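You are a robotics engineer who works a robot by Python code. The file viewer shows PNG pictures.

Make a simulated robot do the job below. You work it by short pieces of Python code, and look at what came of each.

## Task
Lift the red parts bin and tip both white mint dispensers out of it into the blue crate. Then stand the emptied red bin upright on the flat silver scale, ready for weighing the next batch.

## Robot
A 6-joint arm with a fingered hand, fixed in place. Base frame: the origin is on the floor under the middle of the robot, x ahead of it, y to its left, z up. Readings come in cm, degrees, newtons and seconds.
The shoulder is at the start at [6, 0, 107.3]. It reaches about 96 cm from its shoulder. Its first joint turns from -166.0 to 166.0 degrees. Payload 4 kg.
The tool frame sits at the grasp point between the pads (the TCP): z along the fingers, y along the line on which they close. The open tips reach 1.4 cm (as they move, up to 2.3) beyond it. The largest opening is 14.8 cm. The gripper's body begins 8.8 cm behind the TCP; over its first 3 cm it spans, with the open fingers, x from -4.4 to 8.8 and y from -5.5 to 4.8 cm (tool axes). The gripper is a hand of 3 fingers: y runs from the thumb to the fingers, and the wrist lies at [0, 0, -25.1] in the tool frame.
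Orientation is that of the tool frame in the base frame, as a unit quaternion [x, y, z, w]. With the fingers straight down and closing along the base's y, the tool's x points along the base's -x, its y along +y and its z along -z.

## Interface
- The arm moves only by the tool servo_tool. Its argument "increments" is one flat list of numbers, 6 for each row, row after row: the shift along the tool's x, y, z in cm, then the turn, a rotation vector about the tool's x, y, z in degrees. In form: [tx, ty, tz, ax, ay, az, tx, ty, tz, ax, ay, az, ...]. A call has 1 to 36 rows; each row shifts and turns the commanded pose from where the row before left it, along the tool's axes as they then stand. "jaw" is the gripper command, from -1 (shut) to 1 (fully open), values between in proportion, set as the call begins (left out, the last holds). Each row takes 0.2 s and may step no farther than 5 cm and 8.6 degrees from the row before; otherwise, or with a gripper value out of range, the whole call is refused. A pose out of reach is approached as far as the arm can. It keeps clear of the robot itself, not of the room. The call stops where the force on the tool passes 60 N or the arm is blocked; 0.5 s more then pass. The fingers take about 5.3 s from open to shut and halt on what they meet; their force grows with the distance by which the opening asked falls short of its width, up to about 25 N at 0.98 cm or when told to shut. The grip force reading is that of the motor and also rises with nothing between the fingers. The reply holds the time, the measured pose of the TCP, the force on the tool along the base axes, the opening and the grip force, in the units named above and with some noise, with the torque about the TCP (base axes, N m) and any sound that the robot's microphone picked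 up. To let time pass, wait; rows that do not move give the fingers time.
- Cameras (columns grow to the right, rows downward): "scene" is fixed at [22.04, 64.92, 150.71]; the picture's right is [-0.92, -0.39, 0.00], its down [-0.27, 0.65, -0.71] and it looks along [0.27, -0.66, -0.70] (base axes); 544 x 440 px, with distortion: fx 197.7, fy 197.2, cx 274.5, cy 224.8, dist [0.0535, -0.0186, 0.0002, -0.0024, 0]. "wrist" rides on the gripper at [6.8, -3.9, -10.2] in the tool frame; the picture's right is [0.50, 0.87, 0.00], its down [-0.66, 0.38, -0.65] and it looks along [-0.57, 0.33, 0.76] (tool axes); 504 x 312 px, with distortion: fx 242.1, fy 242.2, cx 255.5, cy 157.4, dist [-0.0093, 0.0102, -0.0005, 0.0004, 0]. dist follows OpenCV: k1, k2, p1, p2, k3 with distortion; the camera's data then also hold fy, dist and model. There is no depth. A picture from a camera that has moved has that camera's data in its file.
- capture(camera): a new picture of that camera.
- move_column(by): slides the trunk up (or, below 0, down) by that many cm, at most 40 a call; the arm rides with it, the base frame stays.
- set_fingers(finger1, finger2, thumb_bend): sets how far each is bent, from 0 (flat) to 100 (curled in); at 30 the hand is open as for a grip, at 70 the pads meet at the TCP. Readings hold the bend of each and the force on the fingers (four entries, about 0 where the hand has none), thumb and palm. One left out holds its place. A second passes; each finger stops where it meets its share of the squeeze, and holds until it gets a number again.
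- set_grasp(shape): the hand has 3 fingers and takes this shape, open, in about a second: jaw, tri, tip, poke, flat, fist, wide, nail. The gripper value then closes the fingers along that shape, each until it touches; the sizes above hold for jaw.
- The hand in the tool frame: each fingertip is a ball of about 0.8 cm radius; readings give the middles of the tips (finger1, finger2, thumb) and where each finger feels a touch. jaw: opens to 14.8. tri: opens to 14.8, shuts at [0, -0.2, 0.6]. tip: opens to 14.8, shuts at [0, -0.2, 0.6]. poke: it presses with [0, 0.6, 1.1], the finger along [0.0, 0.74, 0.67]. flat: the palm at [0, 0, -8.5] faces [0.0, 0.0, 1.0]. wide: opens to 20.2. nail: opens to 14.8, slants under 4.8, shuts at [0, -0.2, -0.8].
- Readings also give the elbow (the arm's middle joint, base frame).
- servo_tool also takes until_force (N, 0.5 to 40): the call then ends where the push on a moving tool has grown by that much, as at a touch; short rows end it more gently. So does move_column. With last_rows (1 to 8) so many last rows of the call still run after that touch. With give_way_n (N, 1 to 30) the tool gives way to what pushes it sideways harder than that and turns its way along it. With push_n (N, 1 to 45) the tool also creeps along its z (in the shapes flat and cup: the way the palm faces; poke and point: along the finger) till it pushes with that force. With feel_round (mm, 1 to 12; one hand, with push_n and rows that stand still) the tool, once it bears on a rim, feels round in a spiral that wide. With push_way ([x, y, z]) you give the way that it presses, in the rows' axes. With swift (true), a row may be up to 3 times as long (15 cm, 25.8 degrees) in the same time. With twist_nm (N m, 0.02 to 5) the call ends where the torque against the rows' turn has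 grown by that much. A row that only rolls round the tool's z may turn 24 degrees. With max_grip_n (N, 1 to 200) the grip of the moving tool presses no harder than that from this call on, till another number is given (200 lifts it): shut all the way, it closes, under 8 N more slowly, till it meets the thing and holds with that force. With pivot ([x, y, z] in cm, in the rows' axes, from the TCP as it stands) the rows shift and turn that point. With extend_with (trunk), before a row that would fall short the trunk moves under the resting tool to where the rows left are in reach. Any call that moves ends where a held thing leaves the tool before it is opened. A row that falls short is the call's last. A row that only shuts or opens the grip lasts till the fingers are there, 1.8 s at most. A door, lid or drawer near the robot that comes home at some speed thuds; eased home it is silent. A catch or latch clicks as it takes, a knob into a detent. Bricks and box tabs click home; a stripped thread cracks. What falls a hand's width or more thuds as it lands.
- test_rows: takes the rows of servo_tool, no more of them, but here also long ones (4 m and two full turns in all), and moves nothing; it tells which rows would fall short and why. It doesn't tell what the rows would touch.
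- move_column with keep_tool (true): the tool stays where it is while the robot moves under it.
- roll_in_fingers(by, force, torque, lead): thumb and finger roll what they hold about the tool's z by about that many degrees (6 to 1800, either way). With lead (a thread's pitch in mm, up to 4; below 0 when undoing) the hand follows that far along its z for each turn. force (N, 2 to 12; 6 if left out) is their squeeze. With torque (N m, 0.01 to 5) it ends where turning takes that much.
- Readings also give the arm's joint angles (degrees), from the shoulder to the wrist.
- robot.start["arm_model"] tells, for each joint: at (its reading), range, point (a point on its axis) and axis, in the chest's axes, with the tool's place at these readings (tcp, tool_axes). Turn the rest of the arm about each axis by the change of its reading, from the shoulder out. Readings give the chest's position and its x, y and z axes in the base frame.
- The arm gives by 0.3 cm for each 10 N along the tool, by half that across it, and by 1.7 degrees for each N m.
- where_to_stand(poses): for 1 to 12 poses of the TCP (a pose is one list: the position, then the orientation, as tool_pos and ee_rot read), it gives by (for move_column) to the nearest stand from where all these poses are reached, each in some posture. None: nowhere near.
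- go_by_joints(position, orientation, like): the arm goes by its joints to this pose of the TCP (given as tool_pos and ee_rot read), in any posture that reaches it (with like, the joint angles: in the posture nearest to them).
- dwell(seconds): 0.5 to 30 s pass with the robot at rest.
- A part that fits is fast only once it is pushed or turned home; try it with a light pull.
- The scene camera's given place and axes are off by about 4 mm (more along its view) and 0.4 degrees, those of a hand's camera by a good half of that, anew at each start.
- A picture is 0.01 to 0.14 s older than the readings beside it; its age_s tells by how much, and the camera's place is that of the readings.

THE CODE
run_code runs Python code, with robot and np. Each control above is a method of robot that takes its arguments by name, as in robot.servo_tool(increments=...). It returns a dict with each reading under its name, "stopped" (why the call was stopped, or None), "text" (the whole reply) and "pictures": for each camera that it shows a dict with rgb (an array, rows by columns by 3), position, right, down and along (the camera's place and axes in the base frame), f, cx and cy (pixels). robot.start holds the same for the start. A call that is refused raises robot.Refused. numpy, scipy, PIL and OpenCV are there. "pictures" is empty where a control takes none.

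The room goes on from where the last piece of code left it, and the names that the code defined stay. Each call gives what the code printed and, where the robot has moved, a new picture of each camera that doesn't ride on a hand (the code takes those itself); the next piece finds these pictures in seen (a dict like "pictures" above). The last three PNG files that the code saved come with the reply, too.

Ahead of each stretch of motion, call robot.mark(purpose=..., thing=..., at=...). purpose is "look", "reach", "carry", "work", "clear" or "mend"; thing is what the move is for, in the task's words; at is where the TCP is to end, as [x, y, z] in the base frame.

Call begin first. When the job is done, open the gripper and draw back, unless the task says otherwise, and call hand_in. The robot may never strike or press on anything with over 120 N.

Request:
begin()

```text
The code runs in /workdir/runs/start0.
t: 0.0
tool_pos: [20.8, 35.97, 136.02]
ee_rot: [0.001, 1.0, 0.0, 0.0]
wrist_force: [1.1, -0.2, -0.2]
wrist_torque: [-0.01, 0.03, 0.0]
width: 14.79
grip_force: 0.1
shape: jaw
bend: [30.0, 30.0, 30.0]
finger forces: [0.1, 0.0, 0.0, 0.0, 0.0, 0.1]
fingertips: [[7.15, 4.08, 0.52], [-7.11, 4.11, 0.59], [-0.01, -8.22, 0.62]]
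joint angles: [-67.6, 12.4, 0.0, 53.0, -64.1, 152.7, -86.5]
elbow: [10.44, 11.51, 144.58]
trunk travel left (down, up): [-50.4, 8.6]
chest position: [0.03, 0.12, 107.28]
chest axes: [[1.0, 0.0, 0.0003], [0.0, 1.0, -0.001], [-0.0003, 0.001, 1.0]]
at 0 s; pictures: scene
```

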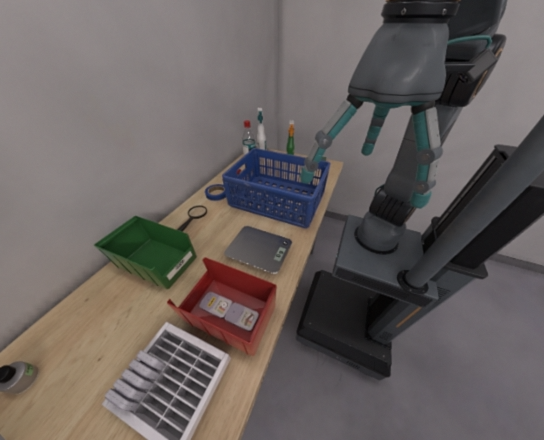

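```python
from PIL import Image
import cv2, json
s=robot.start
for k,v in s.items():
    if k not in('pictures','text'): print(k,v)
p=s['pictures']['scene']
print({k:v for k,v in p.items() if k!='rgb'})
r=robot.capture(camera='scene'); sc=r['pictures']['scene']
im=Image.fromarray(sc['rgb'])
im.crop((140,200,320,380)).resize((1080,1080),Image.BICUBIC).save('a.png')
im.crop((190,100,370,280)).resize((1080,1080),Image.BICUBIC).save('b.png')
r=robot.capture(camera='wrist'); w=r['pictures']['wrist']
print({k:v for k,v in w.items() if k!='rgb'})
Image.fromarray(w['rgb']).resize((1008,624),Image.BICUBIC).save('c.png')
```

```text
stopped None
t 0.0
tool_pos [20.8, 35.97, 136.02]
ee_rot [0.001, 1.0, 0.0, 0.0]
wrist_force [1.1, -0.2, -0.2]
wrist_torque [-0.01, 0.03, 0.0]
width 14.79
grip_force 0.1
shape jaw
bend [30.0, 30.0, 30.0]
finger forces [0.1, 0.0, 0.0, 0.0, 0.0, 0.1]
fingertips [[7.15, 4.08, 0.52], [-7.11, 4.11, 0.59], [-0.01, -8.22, 0.62]]
joint angles [-67.6, 12.4, 0.0, 53.0, -64.1, 152.7, -86.5]
elbow [10.44, 11.51, 144.58]
trunk travel left (down, up) [-50.4, 8.6]
chest position [0.03, 0.12, 107.28]
chest axes [[1.0, 0.0, 0.0003], [0.0, 1.0, -0.001], [-0.0003, 0.001, 1.0]]
arm_model {'at': [-67.57, 12.38, 0.0, 53.02, -64.08, 152.69, -86.52], 'range': [[-164.0, 164.0], [-84.0, 118.0], [0.0, 0.0], [2.0, 147.0], [-164.0, 164.0], [-164.0, 164.0], [-172.0, 172.0]], 'point': [[6.02, -0.09, -16.55], [6.03, -0.11, 0.05], [6.99, 2.21, 11.54], [10.65, 11.02, 37.55], [13.51, 17.95, 45.14], [20.87, 35.76, 53.98], [20.87, 35.77, 46.98]], 'axis': [[-0.0003, 0.001, -1.0], [-0.9243, 0.3816, 0.0006], [0.0, 0.0, 0.0], [-0.9243, 0.3816, 0.0006], [0.347, 0.84, 0.4171], [-0.0528, 0.865, -0.499], [-0.0004, 0.0013, -1.0]], 'slides': [False, False, False, False, False, False, False], 'tcp':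 [20.87, 35.8, 28.91], 'tool_axes': [[-1.0, 0.0, 0.0004], [0.0, 1.0, 0.0013], [-0.0004, 0.0013, -1.0]]}
{'position': array([ 22.04,  64.92, 150.71]), 'right': array([-0.9226, -0.3858,  0.    ]), 'down': array([-0.2712,  0.6486, -0.7111]), 'along': array([ 0.2744, -0.6561, -0.7031]), 'f': 197.7, 'cx': 274.5, 'cy': 224.8, 'fy': 197.2, 'dist': array([ 0.0535, -0.0186,  0.0002, -0.0024,  0.    ]), 'model': 'radial', 'age_s': 0.071}
{'position': array([ 14.03,  32.04, 146.21]), 'right': array([-5.007e-01,  8.656e-01,  4.000e-04]), 'down': array([0.6554, 0.3789, 0.6533]), 'along': array([ 0.5654,  0.3274, -0.757 ]), 'f': 242.1, 'cx': 255.5, 'cy': 157.4, 'fy': 242.2, 'dist': array([-0.0093,  0.0102, -0.0005,  0.0004,  0.    ]), 'model': 'radial', 'age_s': 0.019}
at 0 s; pictures: a.png, b.png, c.png
```

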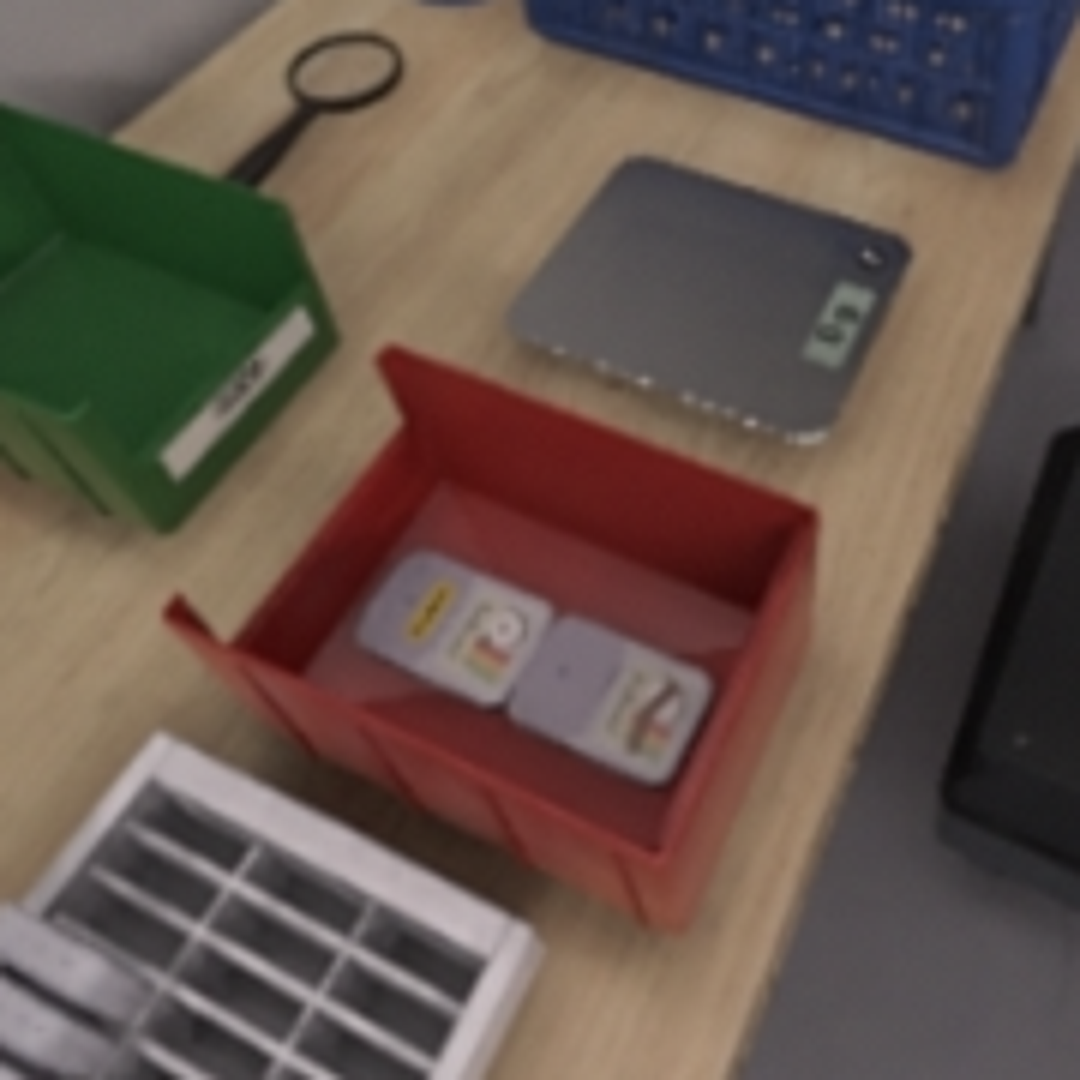

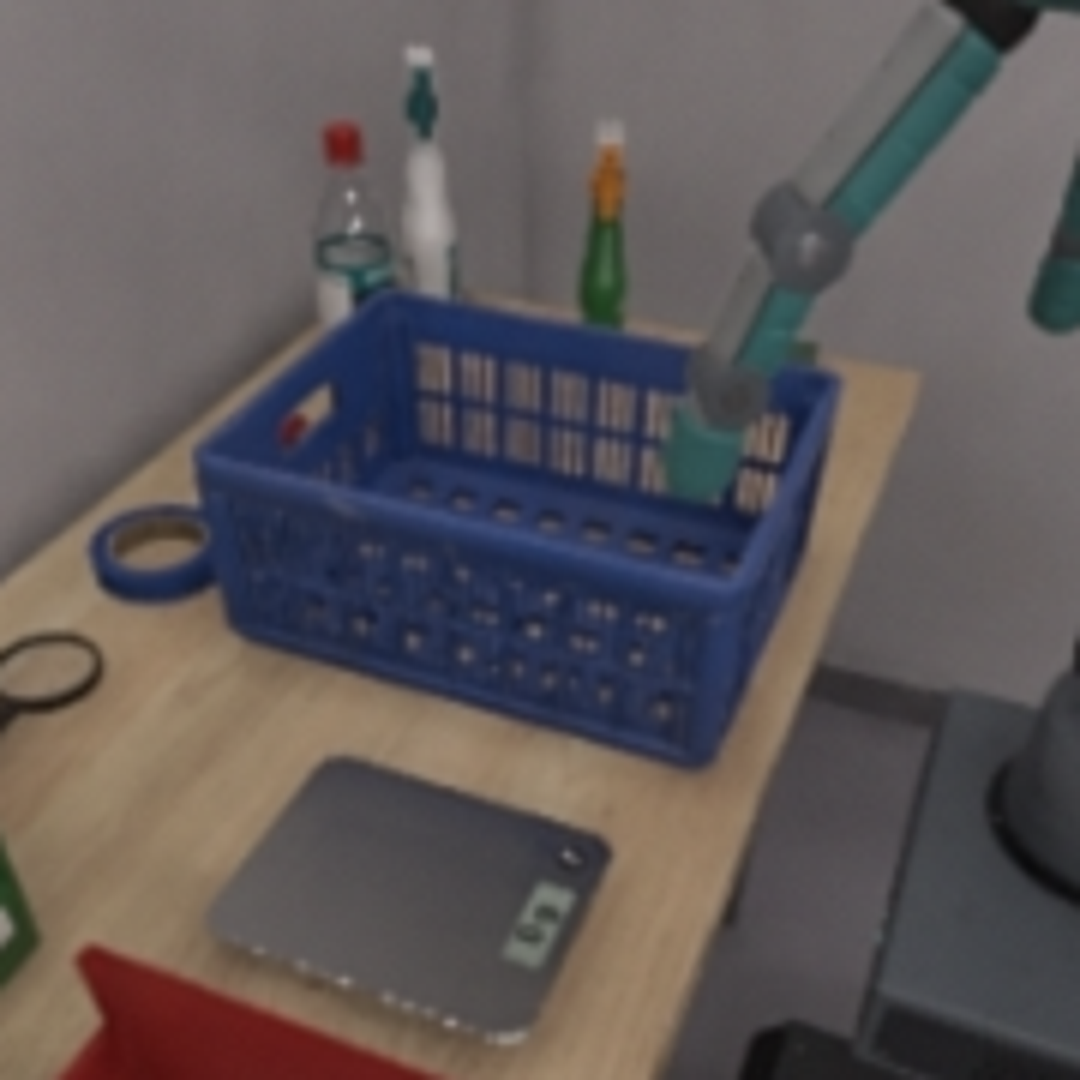

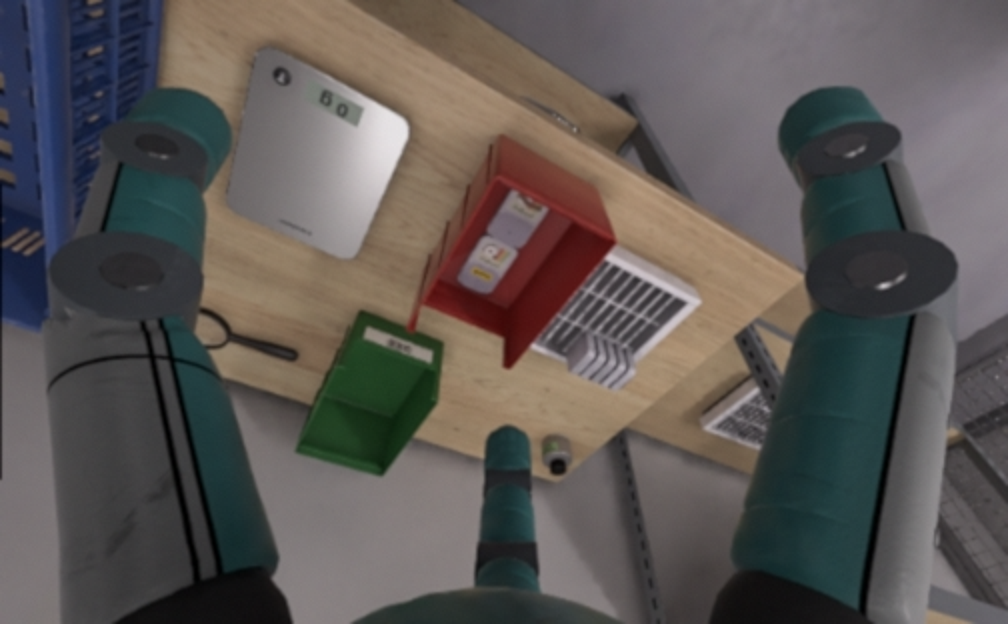

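```python
def avg(cam,n=6):
    ps=[robot.capture(camera=cam)['pictures'][cam] for i in range(n)]
    p=dict(ps[-1]); p['rgb']=np.mean([q['rgb'].astype(float) for q in ps],0).round().astype(np.uint8)
    for k in('position','right','down','along'): p[k]=np.mean([q[k] for q in ps],0)
    return p
from PIL import ImageDraw
def crop(p,box,name,k=None,grid=10,gamma=1.0,pts=None):
    x0,y0,x1,y1=box
    k=k or int(1100/max(x1-x0,y1-y0))
    a=(255*(p['rgb']/255.)**gamma).astype(np.uint8)
    im=Image.fromarray(a).crop(box).resize(((x1-x0)*k,(y1-y0)*k),Image.BICUBIC)
    d=ImageDraw.Draw(im)
    if grid:
        for x in range((x0//grid+1)*grid,x1,grid):
            X=(x-x0+.5)*k; d.line([X,0,X,8],fill='yellow'); d.text((X+2,8),str(x),fill='yellow')
        for y in range((y0//grid+1)*grid,y1,grid):
            Y=(y-y0+.5)*k; d.line([0,Y,8,Y],fill='yellow'); d.text((10,Y-4),str(y),fill='yellow')
    if pts is not None:
        for P in pts:
            u,v=proj(p,P); X=(u-x0+.5)*k;Y=(v-y0+.5)*k
            d.ellipse([X-3,Y-3,X+3,Y+3],outline='cyan')
    im.save(name); return k
def KD(p): return np.array([[p['f'],0,p['cx']],[0,p.get('fy',p['f']),p['cy']],[0,0,1.]]),np.array(p.get('dist',np.zeros(5)),float)
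def ray(p,uv):
    K,D=KD(p); x,y=cv2.undistortPoints(np.array([[uv]],float),K,D)[0,0]
    d=x*np.array(p['right'])+y*np.array(p['down'])+np.array(p['along']); return np.array(p['position']),d/np.linalg.norm(d)
def proj(p,P):
    K,D=KD(p); q=np.array(P,float)-p['position']; c=np.array([q@p['right'],q@p['down'],q@p['along']])
    return cv2.projectPoints(c[None],np.zeros(3),np.zeros(3),K,D)[0][0,0]
def onz(p,uv,z):
    o,d=ray(p,uv); return o+d*(z-o[2])/d[2]
def tri(*obs):
    A=np.zeros((3,3));b=np.zeros(3);R=[]
    for p,uv in obs:
        o,d=ray(p,uv);M=np.eye(3)-np.outer(d,d);A+=M;b+=M@o;R.append((o,M))
    P=np.linalg.solve(A,b); return P.round(2),[round(float(np.linalg.norm(M@(P-o))),2) for o,M in R]
S0=avg('scene');W0=avg('wrist')
print(crop(S0,(155,240,295,370),'a.png',k=8,gamma=.8))
print(crop(W0,(190,55,330,195),'b.png',k=8,gamma=.8))
print(crop(W0,(90,10,230,150),'c.png',k=8))
print(robot.capture(camera='wrist')['t'])
```

```text
8
8
8
Traceback (most recent call last):
  File "code2", line 42, in <module>
    print(robot.capture(camera='wrist')['t'])
          ~~~~~~~~~~~~~~~~~~~~~~~~~~~~~^^^^^
KeyError: 't'
at 0 s; pictures: a.png, b.png, c.png
```

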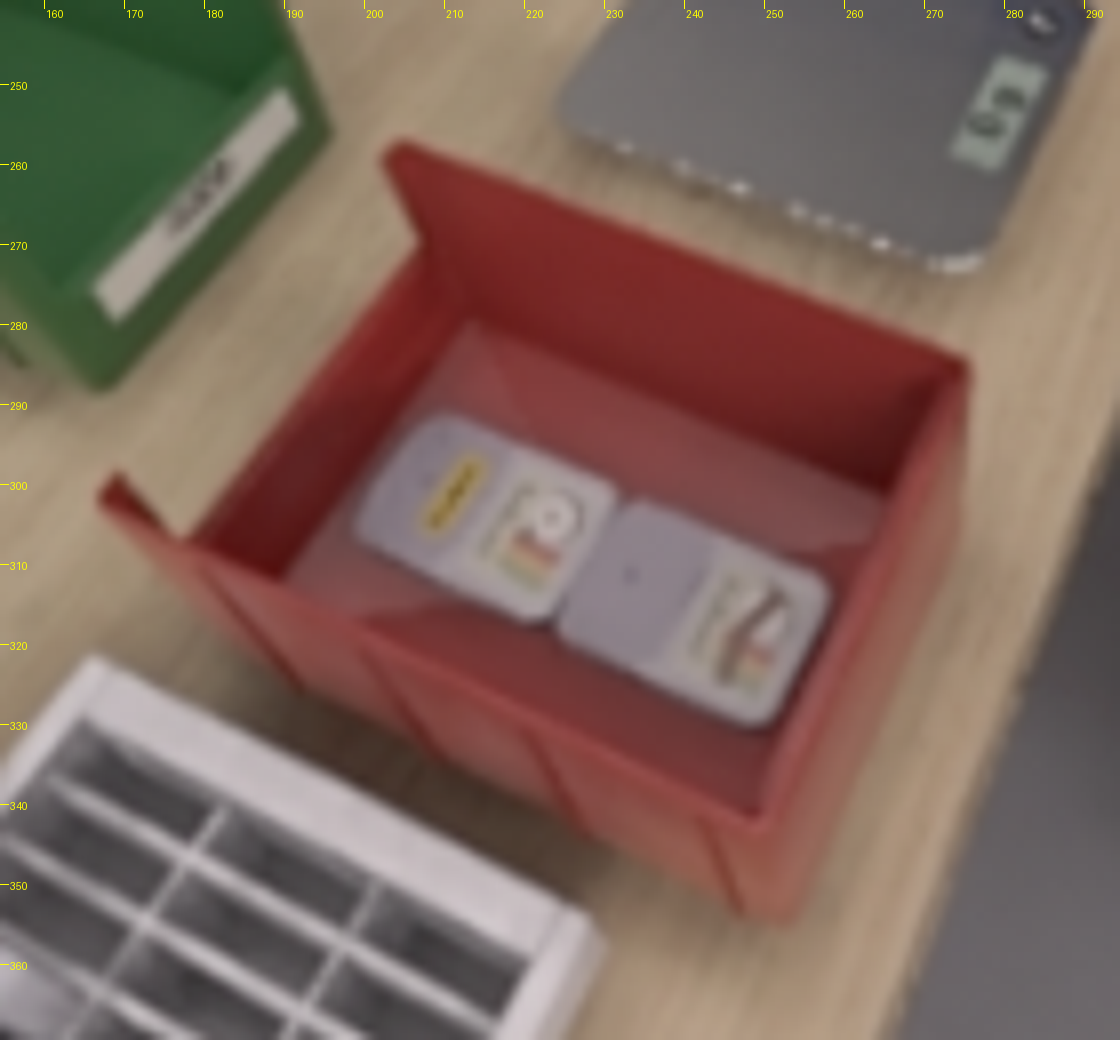

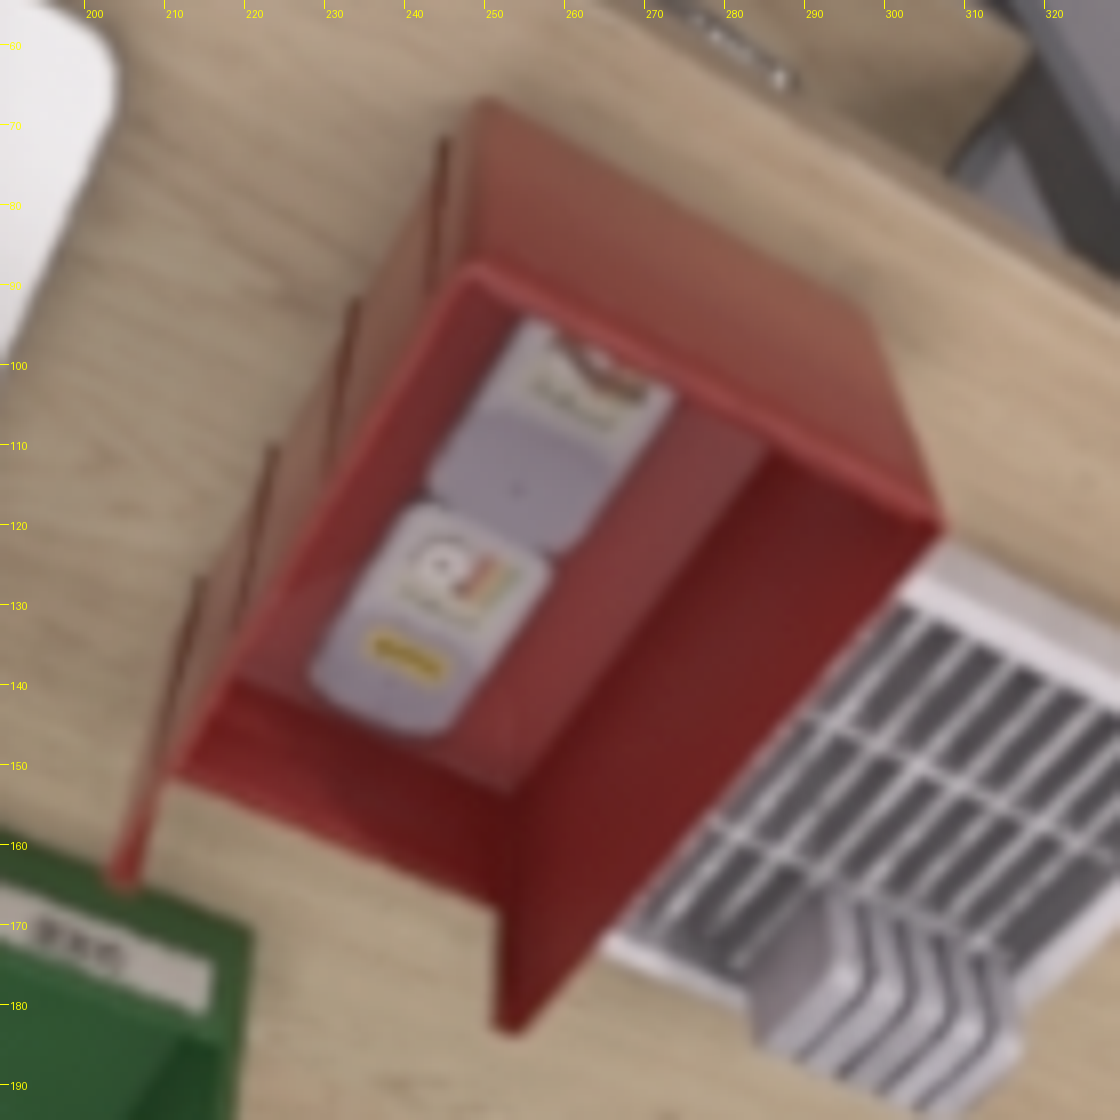

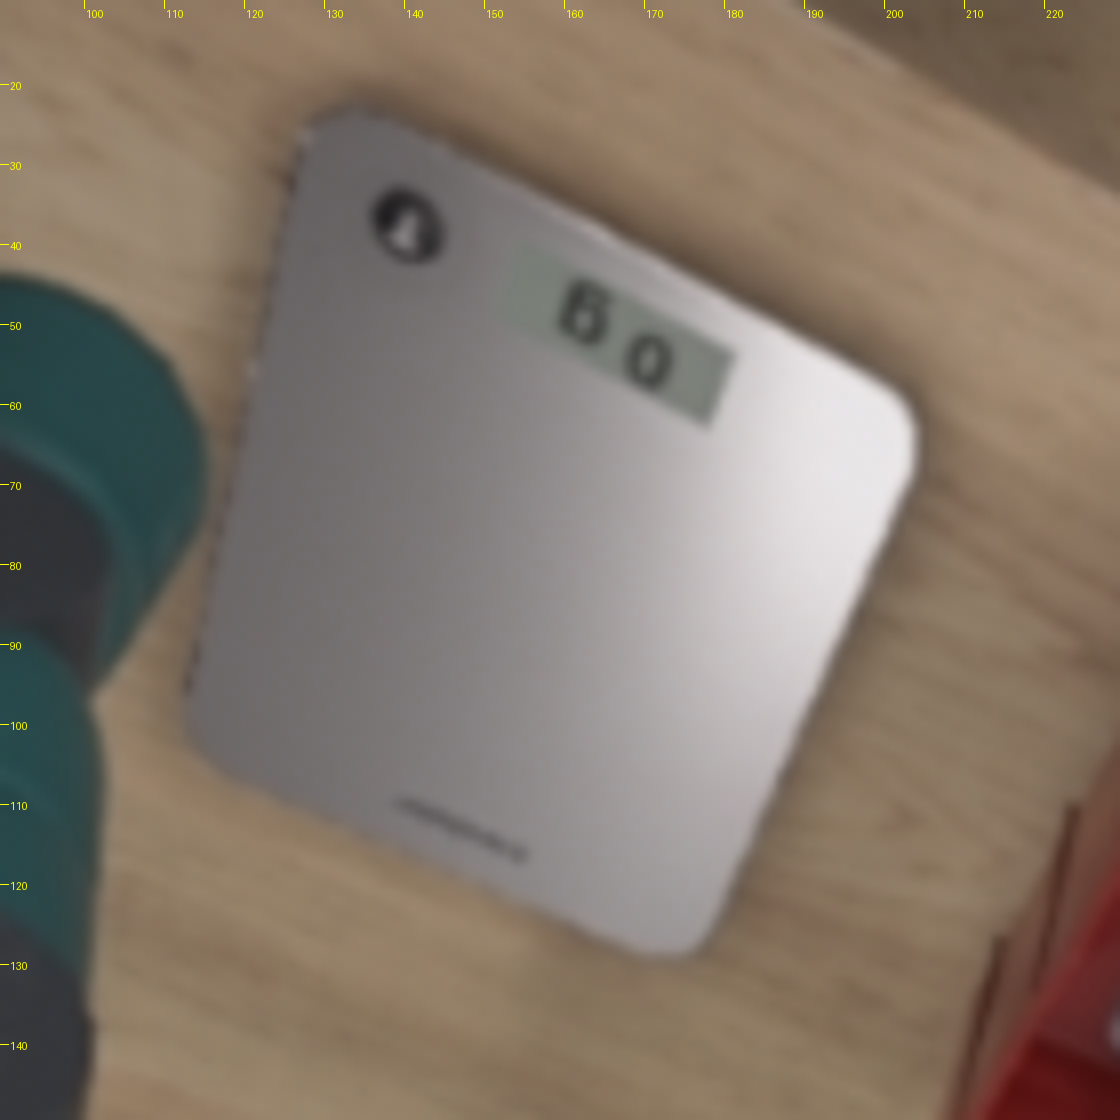

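```python
def c2(box,k): return lambda X,Y:(box[0]+X/k-.5,box[1]+Y/k-.5)
a=c2((155,240),8);b=c2((190,55),8);c=c2((90,10),8)
pairs={'back top -y':(a(968,362),b(472,264)),'back top +y':(a(762,830),b(945,523)),
'front tip -y':(a(402,142),b(122,888)),'front tip +y':(a(103,495),b(515,1035)),
'lip -y':(a(420,247),b(168,775)),'lip +y':(a(186,540),b(498,910)),
'back bottom +y':(a(790,925),b(862,305)),'back bottom -y':(a(962,530),b(485,97)),
'dot':(a(631,575),b(517,490)),'yellow':(a(455,495),b(406,657)),'white':(a(552,517),b(441,565)),
'button':(a(1040,22),c(407,226)),'zero':(a(987,125),c(648,362)),'g':(a(1010,98),c(584,314))}
for k,(u,v) in pairs.items(): print(k,*tri((S0,u),(W0,v)))
print(crop(S0,(210,135,345,285),'a.png',k=7,gamma=.8))
print(crop(W0,(0,0,180,180),'b.png',k=6,gamma=.7))
```

```text
back top -y [ 31.84  40.88 102.96] [0.05, 0.05]
back top +y [ 31.93  55.18 102.63] [0.17, 0.17]
front tip -y [ 53.66  41.15 103.99] [0.1, 0.1]
front tip +y [ 54.3   54.87 103.1 ] [0.0, 0.0]
lip -y [54.07 41.86 97.9 ] [0.07, 0.07]
lip +y [54.07 53.98 97.97] [0.08, 0.08]
back bottom +y [32.28 54.69 90.02] [0.07, 0.07]
back bottom -y [32.02 41.23 91.05] [0.22, 0.22]
dot [41.99 47.9  92.66] [0.09, 0.09]
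yellow [49.51 47.86 92.72] [0.08, 0.08]
white [45.78 47.18 92.56] [0.06, 0.06]
button [37.3  18.8  93.63] [0.08, 0.08]
zero [37.54 25.05 93.33] [0.17, 0.17]
g [37.15 23.25 93.36] [0.2, 0.2]
7
6
at 0 s; pictures: a.png, b.png
```

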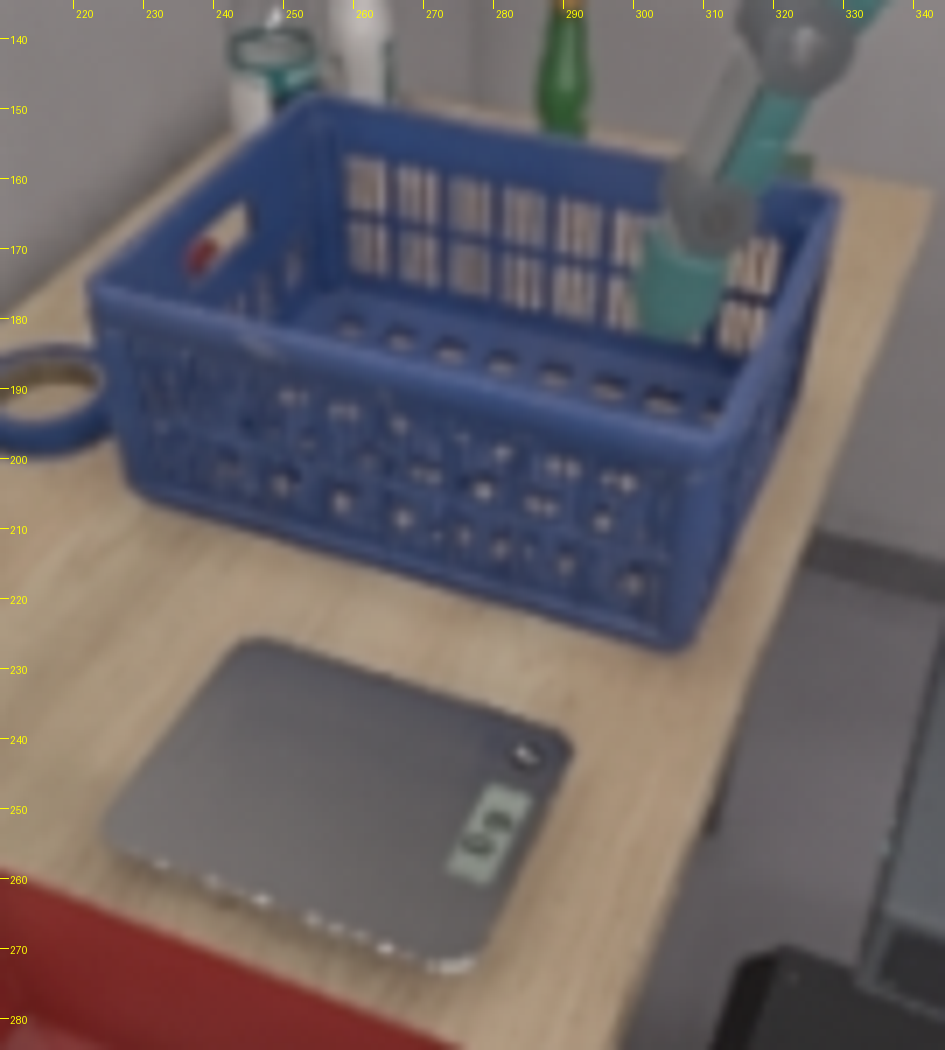

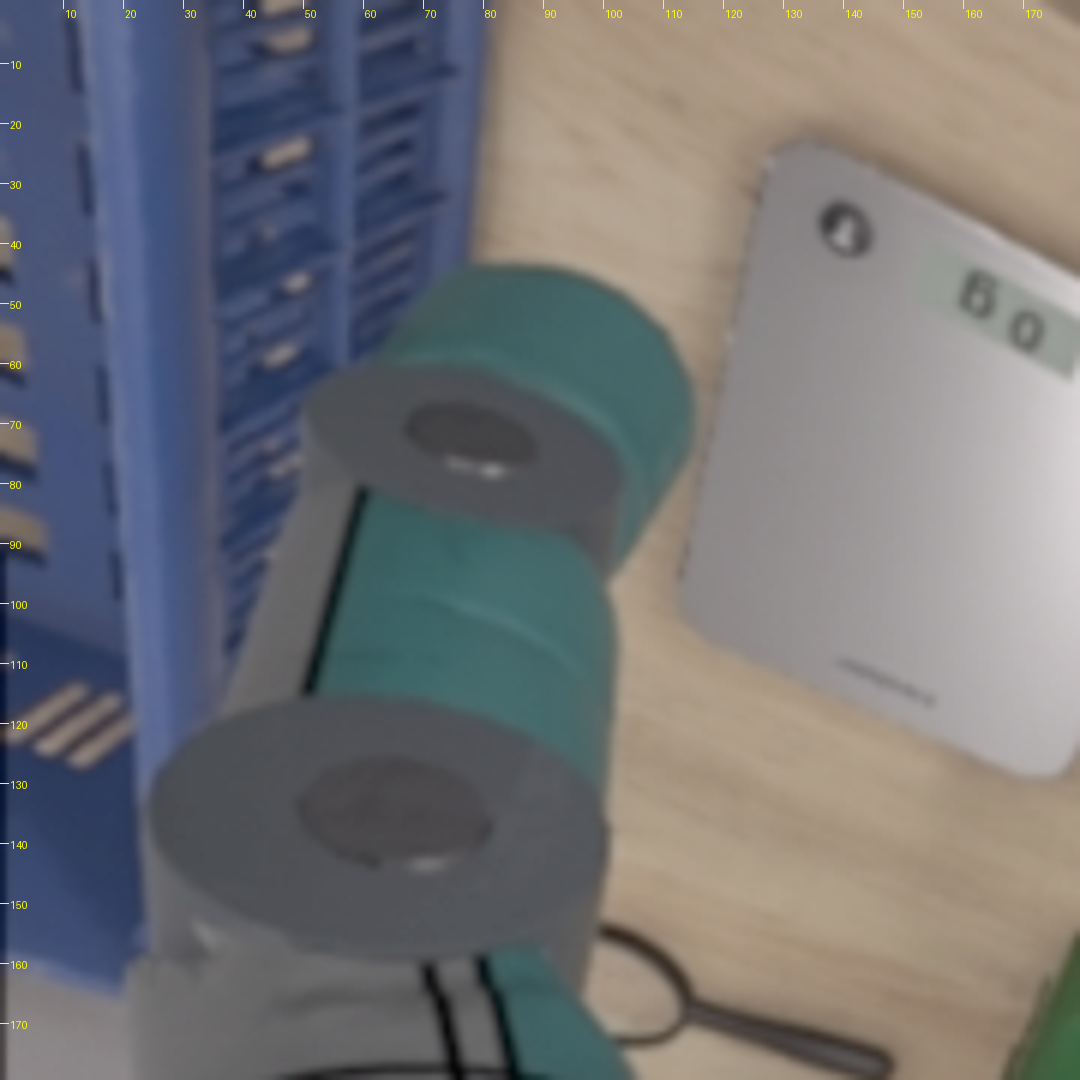

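```python
d=c2((210,135),7);e=c2((0,0),6)
for zt in (90.5,91,91.5):
    print('crate bottom',zt,onz(S0,d(130,495),zt).round(1),onz(S0,d(690,657),zt).round(1), onz(W0,e(492,10),zt).round(1),onz(W0,e(472,250),zt).round(1))
for z in (103,104,105,106,107,108):
    print('crate top',z,[onz(S0,d(*q),z)[:2].round(1).tolist() for q in [(88,282),(722,447),(842,192),(308,92)]], [onz(W0,e(*q),z)[:2].round(1).tolist() for q in [(100,10),(150,700),(10,970)]])
for z in (93,93.4):
    print('scale',[onz(W0,c(*q),z)[:2].round(1).tolist() for q in [(312,80),(940,410),(685,982),(175,752)]],[onz(S0,d(*q),z)[:2].round(1).tolist() for q in [(582,732),(470,985),(90,837),(245,628)]])
print('green', [onz(S0,a(*q),91).round(1) for q in [(333,135),(100,392)]])
print('tray',tri((S0,a(590,915)),(W0,b(915,570))),tri((S0,a(92,657)),(W0,b(600,945))))
print('edge',[onz(S0,d(*q),91).round(1) for q in [(932,190),(605,1040)]])
print('mints',[onz(W0,b(*q),92.6)[:2].round(1).tolist() for q in [(300,685),(435,750),(555,565),(415,495),(680,395),(525,318)]])
print('floor', tri((S0,a(470,320)),(W0,b(238,678))), onz(W0,b(510,795),91.4))
```

```text
crate bottom 90.5 [71.2  5.  90.5] [31.5  5.2 90.5] [37.8  6.6 90.5] [46.2  6.6 90.5]
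crate bottom 91 [70.8  5.5 91. ] [31.5  5.7 91. ] [37.6  6.8 91. ] [45.9  6.8 91. ]
crate bottom 91.5 [70.4  6.  91.5] [31.4  6.2 91.5] [37.4  7.  91.5] [45.6  7.  91.5]
crate top 103 [[75.3, -0.4], [32.5, 0.8], [32.4, -31.8], [75.2, -31.9]] [[37.5, 3.9], [60.4, 4.0], [77.8, -1.2]]
crate top 104 [[74.2, 0.9], [32.3, 2.1], [32.2, -29.7], [74.1, -29.9]] [[36.9, 4.5], [59.3, 4.7], [76.3, -0.5]]
crate top 105 [[73.1, 2.3], [32.0, 3.5], [32.0, -27.7], [73.0, -27.9]] [[36.4, 5.2], [58.3, 5.3], [74.8, 0.3]]
crate top 106 [[71.9, 3.7], [31.8, 4.8], [31.7, -25.7], [71.9, -25.8]] [[35.8, 5.8], [57.2, 5.9], [73.3, 1.1]]
crate top 107 [[70.8, 5.0], [31.6, 6.2], [31.5, -23.6], [70.8, -23.8]] [[35.3, 6.5], [56.1, 6.6], [71.9, 1.9]]
crate top 108 [[69.7, 6.4], [31.4, 7.5], [31.3, -21.6], [69.7, -21.8]] [[34.8, 7.1], [55.0, 7.2], [70.4, 2.6]]
scale [[35.5, 15.9], [35.2, 32.2], [56.8, 32.1], [56.4, 15.9]] [[35.1, 15.6], [34.8, 32.6], [56.0, 32.1], [56.2, 15.6]]
scale [[35.3, 16.0], [35.0, 32.2], [56.5, 32.1], [56.0, 16.0]] [[35.0, 16.0], [34.7, 32.8], [55.8, 32.3], [56.0, 15.9]]
green [array([65.4, 35.5, 91. ]), array([65.7, 49.1, 91. ])]
tray (array([36.08, 57.98, 97.72]), [0.18, 0.18]) (array([54.03, 57.93, 97.87]), [0.24, 0.24])
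edge [array([ 27.7, -59.4,  91. ]), array([28.3, 31.7, 91. ])]
mints [[52.6, 45.3], [52.8, 50.7], [44.0, 50.4], [43.9, 45.2], [36.7, 50.6], [36.9, 45.2]]
floor (array([51.7 , 42.74, 95.14]), [0.17, 0.17]) [54.11003044 54.48142657 91.4       ]
at 0 s; pictures: none, as the robot has not moved
```

```python
from scipy.spatial.transform import Rotation as Rot, Slerp
from scipy.optimize import least_squares
AM=robot.start['arm_model']
def fk(q,chest=np.array(robot.start['chest position'])):
    R=np.eye(3);t=np.zeros(3);pts=[]
    for i in range(7):
        ax=np.array(AM['axis'][i]);p=np.array(AM['point'][i]);pts.append(R@p+t+chest)
        if np.linalg.norm(ax)<.5: continue
        Ri=Rot.from_rotvec(ax/np.linalg.norm(ax)*np.radians(q[i]-AM['at'][i])).as_matrix()
        t=R@(p-Ri@p)+t;R=R@Ri
    return R@np.array(AM['tcp'])+t+chest, Rot.from_matrix(R@np.array(AM['tool_axes']).T), np.array(pts)
def ik(P,R,q0,chest=np.array(robot.start['chest position'])):
    idx=[0,1,3,4,5,6]
    def f(x):
        q=np.zeros(7);q[idx]=x;p,r,_=fk(q,chest);return np.r_[p-P,20*(r*R.inv()).as_rotvec()]
    s=least_squares(f,np.array(q0)[idx]);q=np.zeros(7);q[idx]=s.x;return q,np.linalg.norm(s.fun)
R0=Rot.from_quat([0,1,0,0])
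def Rt(th,yaw=0): return Rot.from_euler('z',yaw,degrees=True)*Rot.from_euler('x',-th,degrees=True)*R0
def sim(way,q=None,dz=0,n=6):
    q=np.array(AM['at'] if q is None else q);ch=np.array(robot.start['chest position'])+[0,0,dz]
    p,r,_=fk(q,ch)
    for P,R in way:
        sl=Slerp([0,1],Rot.concatenate([r,R]))
        for s in np.linspace(0,1,n+1)[1:]:
            q,e=ik(p+(np.array(P)-p)*s,sl(s),q,ch)
        p,r=np.array(P,float),R;pts=fk(q,ch)[2]
        print(np.round(P,1),q.round(0),'err %.2f'%e,'elbow',pts[3].round(0),'wrist',pts[5].round(0))
    return q
way=[([42.5,40.5,112],R0),([42.5,40.5,96.5],R0),([43,38,115],R0),([48,10,118],R0),([50,-8,121],Rt(30)),([50,-10,124],Rt(60)),([50,-10,122],Rt(90)),([50,-7,123],Rt(110)),([50,-5,123],Rt(125)),([50,-3,126],Rt(145))]
for dz in(0,8,-15):
    print(dz);sim(way,dz=dz)
print(crop(S0,(290,60,460,220),'a.png',k=6,gamma=.8))
```

```text
0
[ 42.5  40.5 112. ] [-48.  31.   0.  70. -29.  95. -70.] err 0.00 elbow [ 22.  17. 139.] wrist [ 42.  40. 137.]
[42.5 40.5 96.5] [-48.  37.   0.  88. -18.  65. -60.] err 0.00 elbow [ 24.  20. 136.] wrist [ 42.  40. 122.]
[ 43  38 115] [-46.  28.   0.  70. -31.  99. -75.] err 0.00 elbow [ 21.  15. 140.] wrist [ 43.  38. 140.]
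[ 48  10 118] [ -13.   12.    0.   88.  -29.   95. -105.] err 0.00 elbow [ 17.   3. 145.] wrist [ 48.  10. 143.]
[ 50  -8 121] [  -6.   13.    0.   87.  -61.  101. -111.] err 0.00 elbow [ 19.   1. 145.] wrist [ 50.   5. 143.]
[ 50 -10 124] [ -15.   17.    0.   93.  -94.  113. -102.] err 0.00 elbow [ 20.   4. 144.] wrist [ 50.  12. 137.]
[ 50 -10 122] [ -19.   27.    0.  106. -124.  131.  -93.] err 0.00 elbow [ 26.   7. 141.] wrist [ 50.  15. 122.]
[ 50  -7 123] [ -21.   35.    0.  109. -161.  165. -114.] err 0.00 elbow [ 30.   9. 137.] wrist [ 50.  17. 114.]
[ 50  -5 123] [ -22.   36.    0.  114. -182.  180. -127.] err 3.75 elbow [ 30.   9. 137.] wrist [ 48.  16. 112.]
[ 50  -3 126] [ -21.   31.    0.  120. -196.  180. -137.] err 9.25 elbow [ 28.   8. 139.] wrist [ 45.  15. 114.]
8
[ 42.5  40.5 112. ] [-48.  33.   0.  81. -22.  78. -64.] err 0.00 elbow [ 22.  18. 146.] wrist [ 42.  40. 137.]
[42.5 40.5 96.5] [-48.  44.   0.  91. -14.  52. -56.] err 0.00 elbow [ 26.  22. 141.] wrist [ 42.  40. 122.]
[ 43  38 115] [-46.  29.   0.  82. -24.  82. -68.] err 0.00 elbow [ 22.  16. 148.] wrist [ 43.  38. 140.]
[ 48  10 118] [-13.  14.   0. 100. -22.  78. -98.] err 0.00 elbow [ 19.   3. 152.] wrist [ 48.  10. 143.]
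[ 50  -8 121] [ -6.  16.   0.  99. -56.  86. -97.] err 0.00 elbow [ 20.   1. 152.] wrist [ 50.   5. 143.]
[ 50 -10 124] [-15.  21.   0. 103. -89. 102. -86.] err 0.00 elbow [ 23.   4. 151.] wrist [ 50.  12. 137.]
[ 50 -10 122] [ -19.   35.    0.  110. -119.  126.  -78.] err 0.00 elbow [ 30.   8. 145.] wrist [ 50.  15. 122.]
[ 50  -7 123] [ -21.   44.    0.  110. -151.  160.  -97.] err 0.00 elbow [ 34.  11. 141.] wrist [ 50.  17. 114.]
[ 50  -5 123] [ -22.   46.    0.  114. -174.  180. -115.] err 3.60 elbow [ 35.  11. 140.] wrist [ 48.  17. 112.]
[ 50  -3 126] [ -23.   41.    0.  120. -184.  180. -123.] err 9.96 elbow [ 32.  11. 142.] wrist [ 45.  17. 114.]
-15
[ 42.5  40.5 112. ] [ -48.   40.    0.   23.  -69.  158. -111.] err 0.00 elbow [ 25.  21. 120.] wrist [ 42.  40. 137.]
[42.5 40.5 96.5] [-48.  31.   0.  71. -28.  94. -70.] err 0.00 elbow [ 22.  17. 124.] wrist [ 42.  40. 122.]
[ 43  38 115] [ -46.   39.    0.   20.  -90.  180. -134.] err 0.50 elbow [ 25.  20. 121.] wrist [ 43.  37. 140.]
[ 48  10 118] [ -13.   17.    0.   52.  -56.  143. -133.] err 0.00 elbow [ 21.   4. 129.] wrist [ 48.  10. 143.]
[ 50  -8 121] [  -6.   19.    0.   50.  -89.  144. -152.] err 0.00 elbow [ 22.   2. 128.] wrist [ 50.   5. 143.]
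[ 50 -10 124] [ -15.   17.    0.   66. -112.  136. -140.] err 0.00 elbow [ 21.   4. 129.] wrist [ 50.  12. 137.]
[ 50 -10 122] [ -19.   18.    0.   91. -136.  138. -123.] err 0.00 elbow [ 21.   5. 128.] wrist [ 50.  15. 122.]
[ 50  -7 123] [ -21.   22.    0.   99. -170.  161. -137.] err 0.00 elbow [ 23.   6. 127.] wrist [ 50.  17. 114.]
[ 50  -5 123] [ -20.   23.    0.  107. -198.  180. -153.] err 2.19 elbow [ 24.   6. 127.] wrist [ 48.  16. 110.]
[ 50  -3 126] [ -17.   20.    0.  113. -218.  180. -161.] err 5.25 elbow [ 22.   5. 128.] wrist [ 46.  12. 110.]
6
at 0 s; pictures: a.png
```

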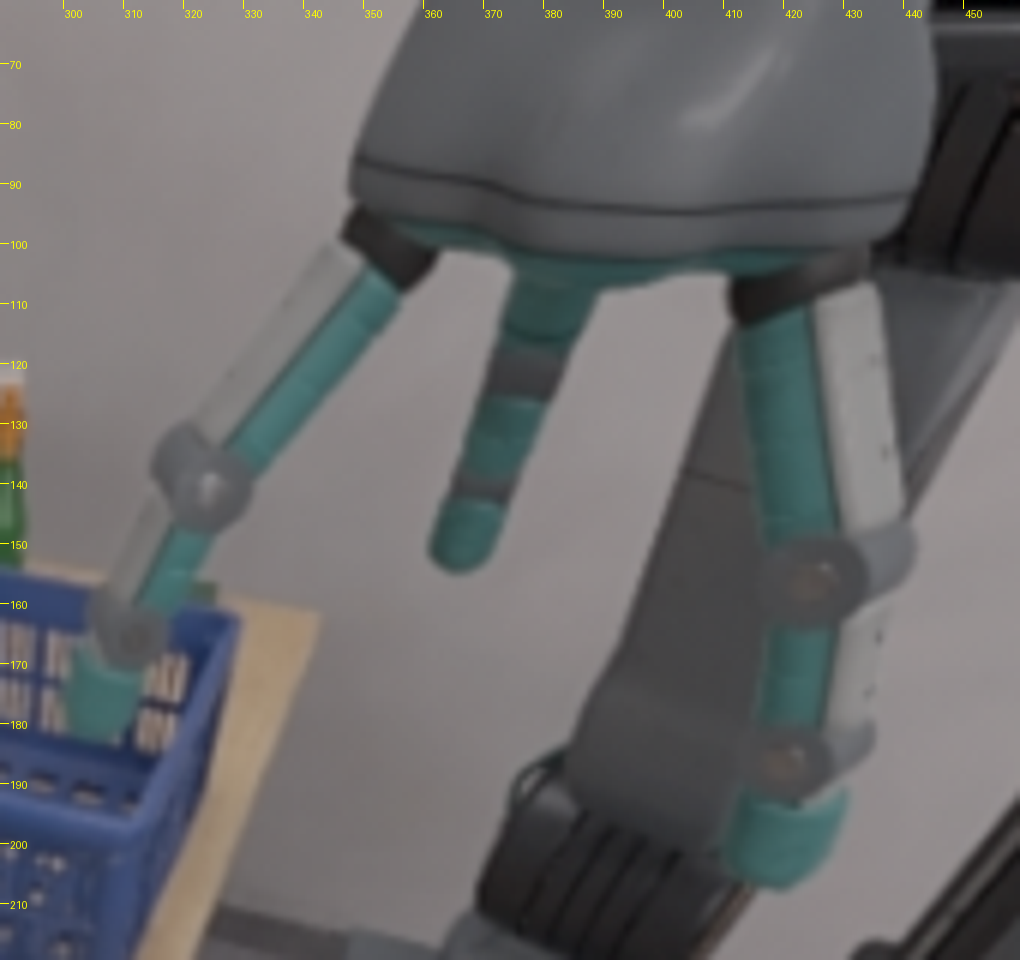

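```python
g=c2((290,60),6)
T0=np.array(robot.start['tool_pos'])
def fing(uv,ang,off=0):
    rad=R0.apply([np.cos(np.radians(ang)),np.sin(np.radians(ang)),0]);n=np.cross(rad,[0,0,1])
    o,dd=ray(S0,uv); 
    if (o-T0)@n<0:n=-n
    P=o+dd*((T0+off*n-o)@n)/(dd@n); return round((P-T0)@rad,2),round(T0[2]-P[2],2)
print('f2',fing(g(210,490),150,1.0),fing(g(133,637),150,.9),fing(g(100,705),150),fing(g(92,742),150),fing(g(385,250),150))
print('f1',fing(g(817,580),30,1.0),fing(g(787,762),30,.9))
def Rp(phi,th,yaw):  # tip by th toward azimuth phi, after yaw of the bin
    ax=np.array([-np.sin(np.radians(phi)),np.cos(np.radians(phi)),0])
    return Rot.from_rotvec(ax*np.radians(th))*Rot.from_euler('z',yaw,degrees=True)*R0
for dz in (0,-15):
  ch=np.array(robot.start['chest position'])+[0,0,dz]
  for phi in (105,120,135,150,165,180,-160,-135,-110,-90):
    yaw=(phi-90) if phi>0 else phi-90
    q,_=ik([48,10,118],R0,[-13,12,0,88,-29,95,-105],ch)
    for s in np.linspace(0,1,7)[1:]: q,_=ik([48,10-18*s,118+3*s],Rp(phi,0,yaw*s),q,ch)
    out=[q[[3,4,5,6]].round().astype(int).tolist()];u=np.array([np.cos(np.radians(phi)),np.sin(np.radians(phi)),0])
    for th in range(10,151,10):
        q,e=ik(np.array([51,-9,124])-2*u,Rp(phi,th,yaw),q,ch)
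        if th in(40,70,100,130,150): out.append(q[[3,4,5,6]].round().astype(int).tolist()+([round(e,1)] if e>.1 else []))
    print(dz,phi,out)
```

```text
f2 (np.float64(6.4), np.float64(-4.87)) (np.float64(7.53), np.float64(-1.69)) (np.float64(7.8), np.float64(0.53)) (np.float64(7.88), np.float64(1.56)) (np.float64(3.46), np.float64(-8.68))
f1 (np.float64(7.03), np.float64(-4.96)) (np.float64(8.11), np.float64(-1.77))
0 105 [[84, -32, 102, -148], [91, -68, 91, -116], [107, -102, 98, -91], [119, -137, 124, -82], [123, -199, 180, -117, np.float64(2.0)], [125, -209, 180, -121, np.float64(8.3)]]
0 120 [[84, -32, 102, -163], [98, -62, 76, -123], [117, -103, 80, -85], [130, -142, 112, -69], [131, -210, 180, -108, np.float64(1.2)], [130, -218, 180, -112, np.float64(7.7)]]
0 135 [[84, -32, 102, -178], [103, -53, 62, -134], [126, -106, 61, -79], [140, -154, 102, -56], [139, -224, 180, -100, np.float64(1.1)], [134, -229, 180, -103, np.float64(7.4)]]
0 150 [[84, -32, 102, -193], [106, -38, 50, -153], [132, -115, 38, -69], [147, -173, 94, -43], [144, -242, 180, -94, np.float64(1.4)], [138, -244, 180, -96, np.float64(7.5)]]
0 165 [[84, -32, 102, -208], [108, -17, 43, -182], [134, 31, -17, -199], [151, 34, -89, -157], [147, 96, -180, -91, np.float64(1.7)], [141, 95, -180, -91, np.float64(7.5)]]
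0 180 [[84, -32, 102, -223], [107, 5, 45, -217], [133, 114, 27, -317], [149, 131, 91, -377], [146, 72, 180, -448, np.float64(1.6)], [140, 73, 180, -446, np.float64(7.5)]]
0 -160 [[84, -32, 102, 117], [104, 19, 60, 104], [127, 76, 57, 47], [141, 94, 100, -8], [140, 46, 180, -81, np.float64(1.1)], [135, 51, 180, -78, np.float64(7.4)]]
0 -135 [[84, -32, 102, 92], [95, 17, 84, 71], [112, 49, 89, 35], [124, 59, 118, -4], [127, 24, 180, -68, np.float64(1.5)], [127, 33, 180, -63, np.float64(7.9)]]
0 -110 [[84, -32, 102, 67], [82, 5, 109, 43], [94, 24, 119, 20], [104, 27, 143, -11], [114, 10, 180, -51, np.float64(4.0)], [120, 21, 180, -47, np.float64(9.7)]]
0 -90 [[84, -32, 102, 47], [71, -11, 130, 19], [77, -3, 149, -2], [91, -14, 180, -39, np.float64(1.6)], [107, 2, 180, -40, np.float64(7.5)], [115, 15, 180, -33, np.float64(12.0)]]
-15 105 [[41, -77, 167, -193], [56, -177, 237, -246], [84, -214, 250, -231], [105, -237, 240, -204], [116, -237, 206, -164], [120, -230, 180, -139, np.float64(3.3)]]
-15 120 [[41, -77, 167, -208], [65, -69, 106, -153], [94, -97, 89, -116], [115, -136, 101, -91], [125, -184, 139, -93], [124, -237, 180, -127, np.float64(2.0)]]
-15 135 [[41, -77, 167, -223], [71, -56, 92, -162], [102, -88, 67, -115], [124, -139, 82, -76], [132, -188, 128, -75], [128, -246, 180, -115, np.float64(1.1)]]
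-15 150 [[41, -77, 167, -238], [75, -175, 278, -309], [108, -231, 318, -279], [130, -297, 299, -204], [137, -297, 240, -156], [130, -256, 180, -104, np.float64(0.6)]]
-15 165 [[41, -77, 167, -253], [77, -162, 283, -333], [110, -198, 340, -331], [133, -337, 314, -178], [139, -317, 244, -145], [131, -267, 180, -93, np.float64(0.4)]]
-15 180 [[41, -77, 167, -268], [76, -147, 282, -355], [109, -122, 330, -408], [132, -18, 308, -498], [138, 26, 243, -490], [131, 81, 180, -442, np.float64(0.4)]]
-15 -160 [[41, -77, 167, 72], [72, 0, 90, 110], [103, 52, 63, 81], [125, 96, 78, 29], [133, 100, 126, -17], [128, 67, 180, -67, np.float64(1.0)]]
-15 -135 [[41, -77, 167, 47], [61, -104, 246, -28], [89, -79, 260, -61], [110, -43, 249, -82], [121, 5, 214, -77], [122, 53, 180, -47, np.float64(2.6)]]
-15 -110 [[41, -77, 167, 22], [42, -72, 208, -16], [69, -59, 223, -43], [90, -30, 215, -51], [106, 26, 180, -28, np.float64(1.4)], [115, 44, 180, -26, np.float64(5.3)]]
-15 -90 [[41, -77, 167, 2], [40, -45, 180, -5, np.float64(2.5)], [56, -20, 180, -6, np.float64(1.8)], [78, 1, 180, -12, np.float64(2.7)], [98, 22, 180, -14, np.float64(5.7)], [110, 40, 180, -9, np.float64(8.1)]]
at 0 s; pictures: none, as the robot has not moved
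```

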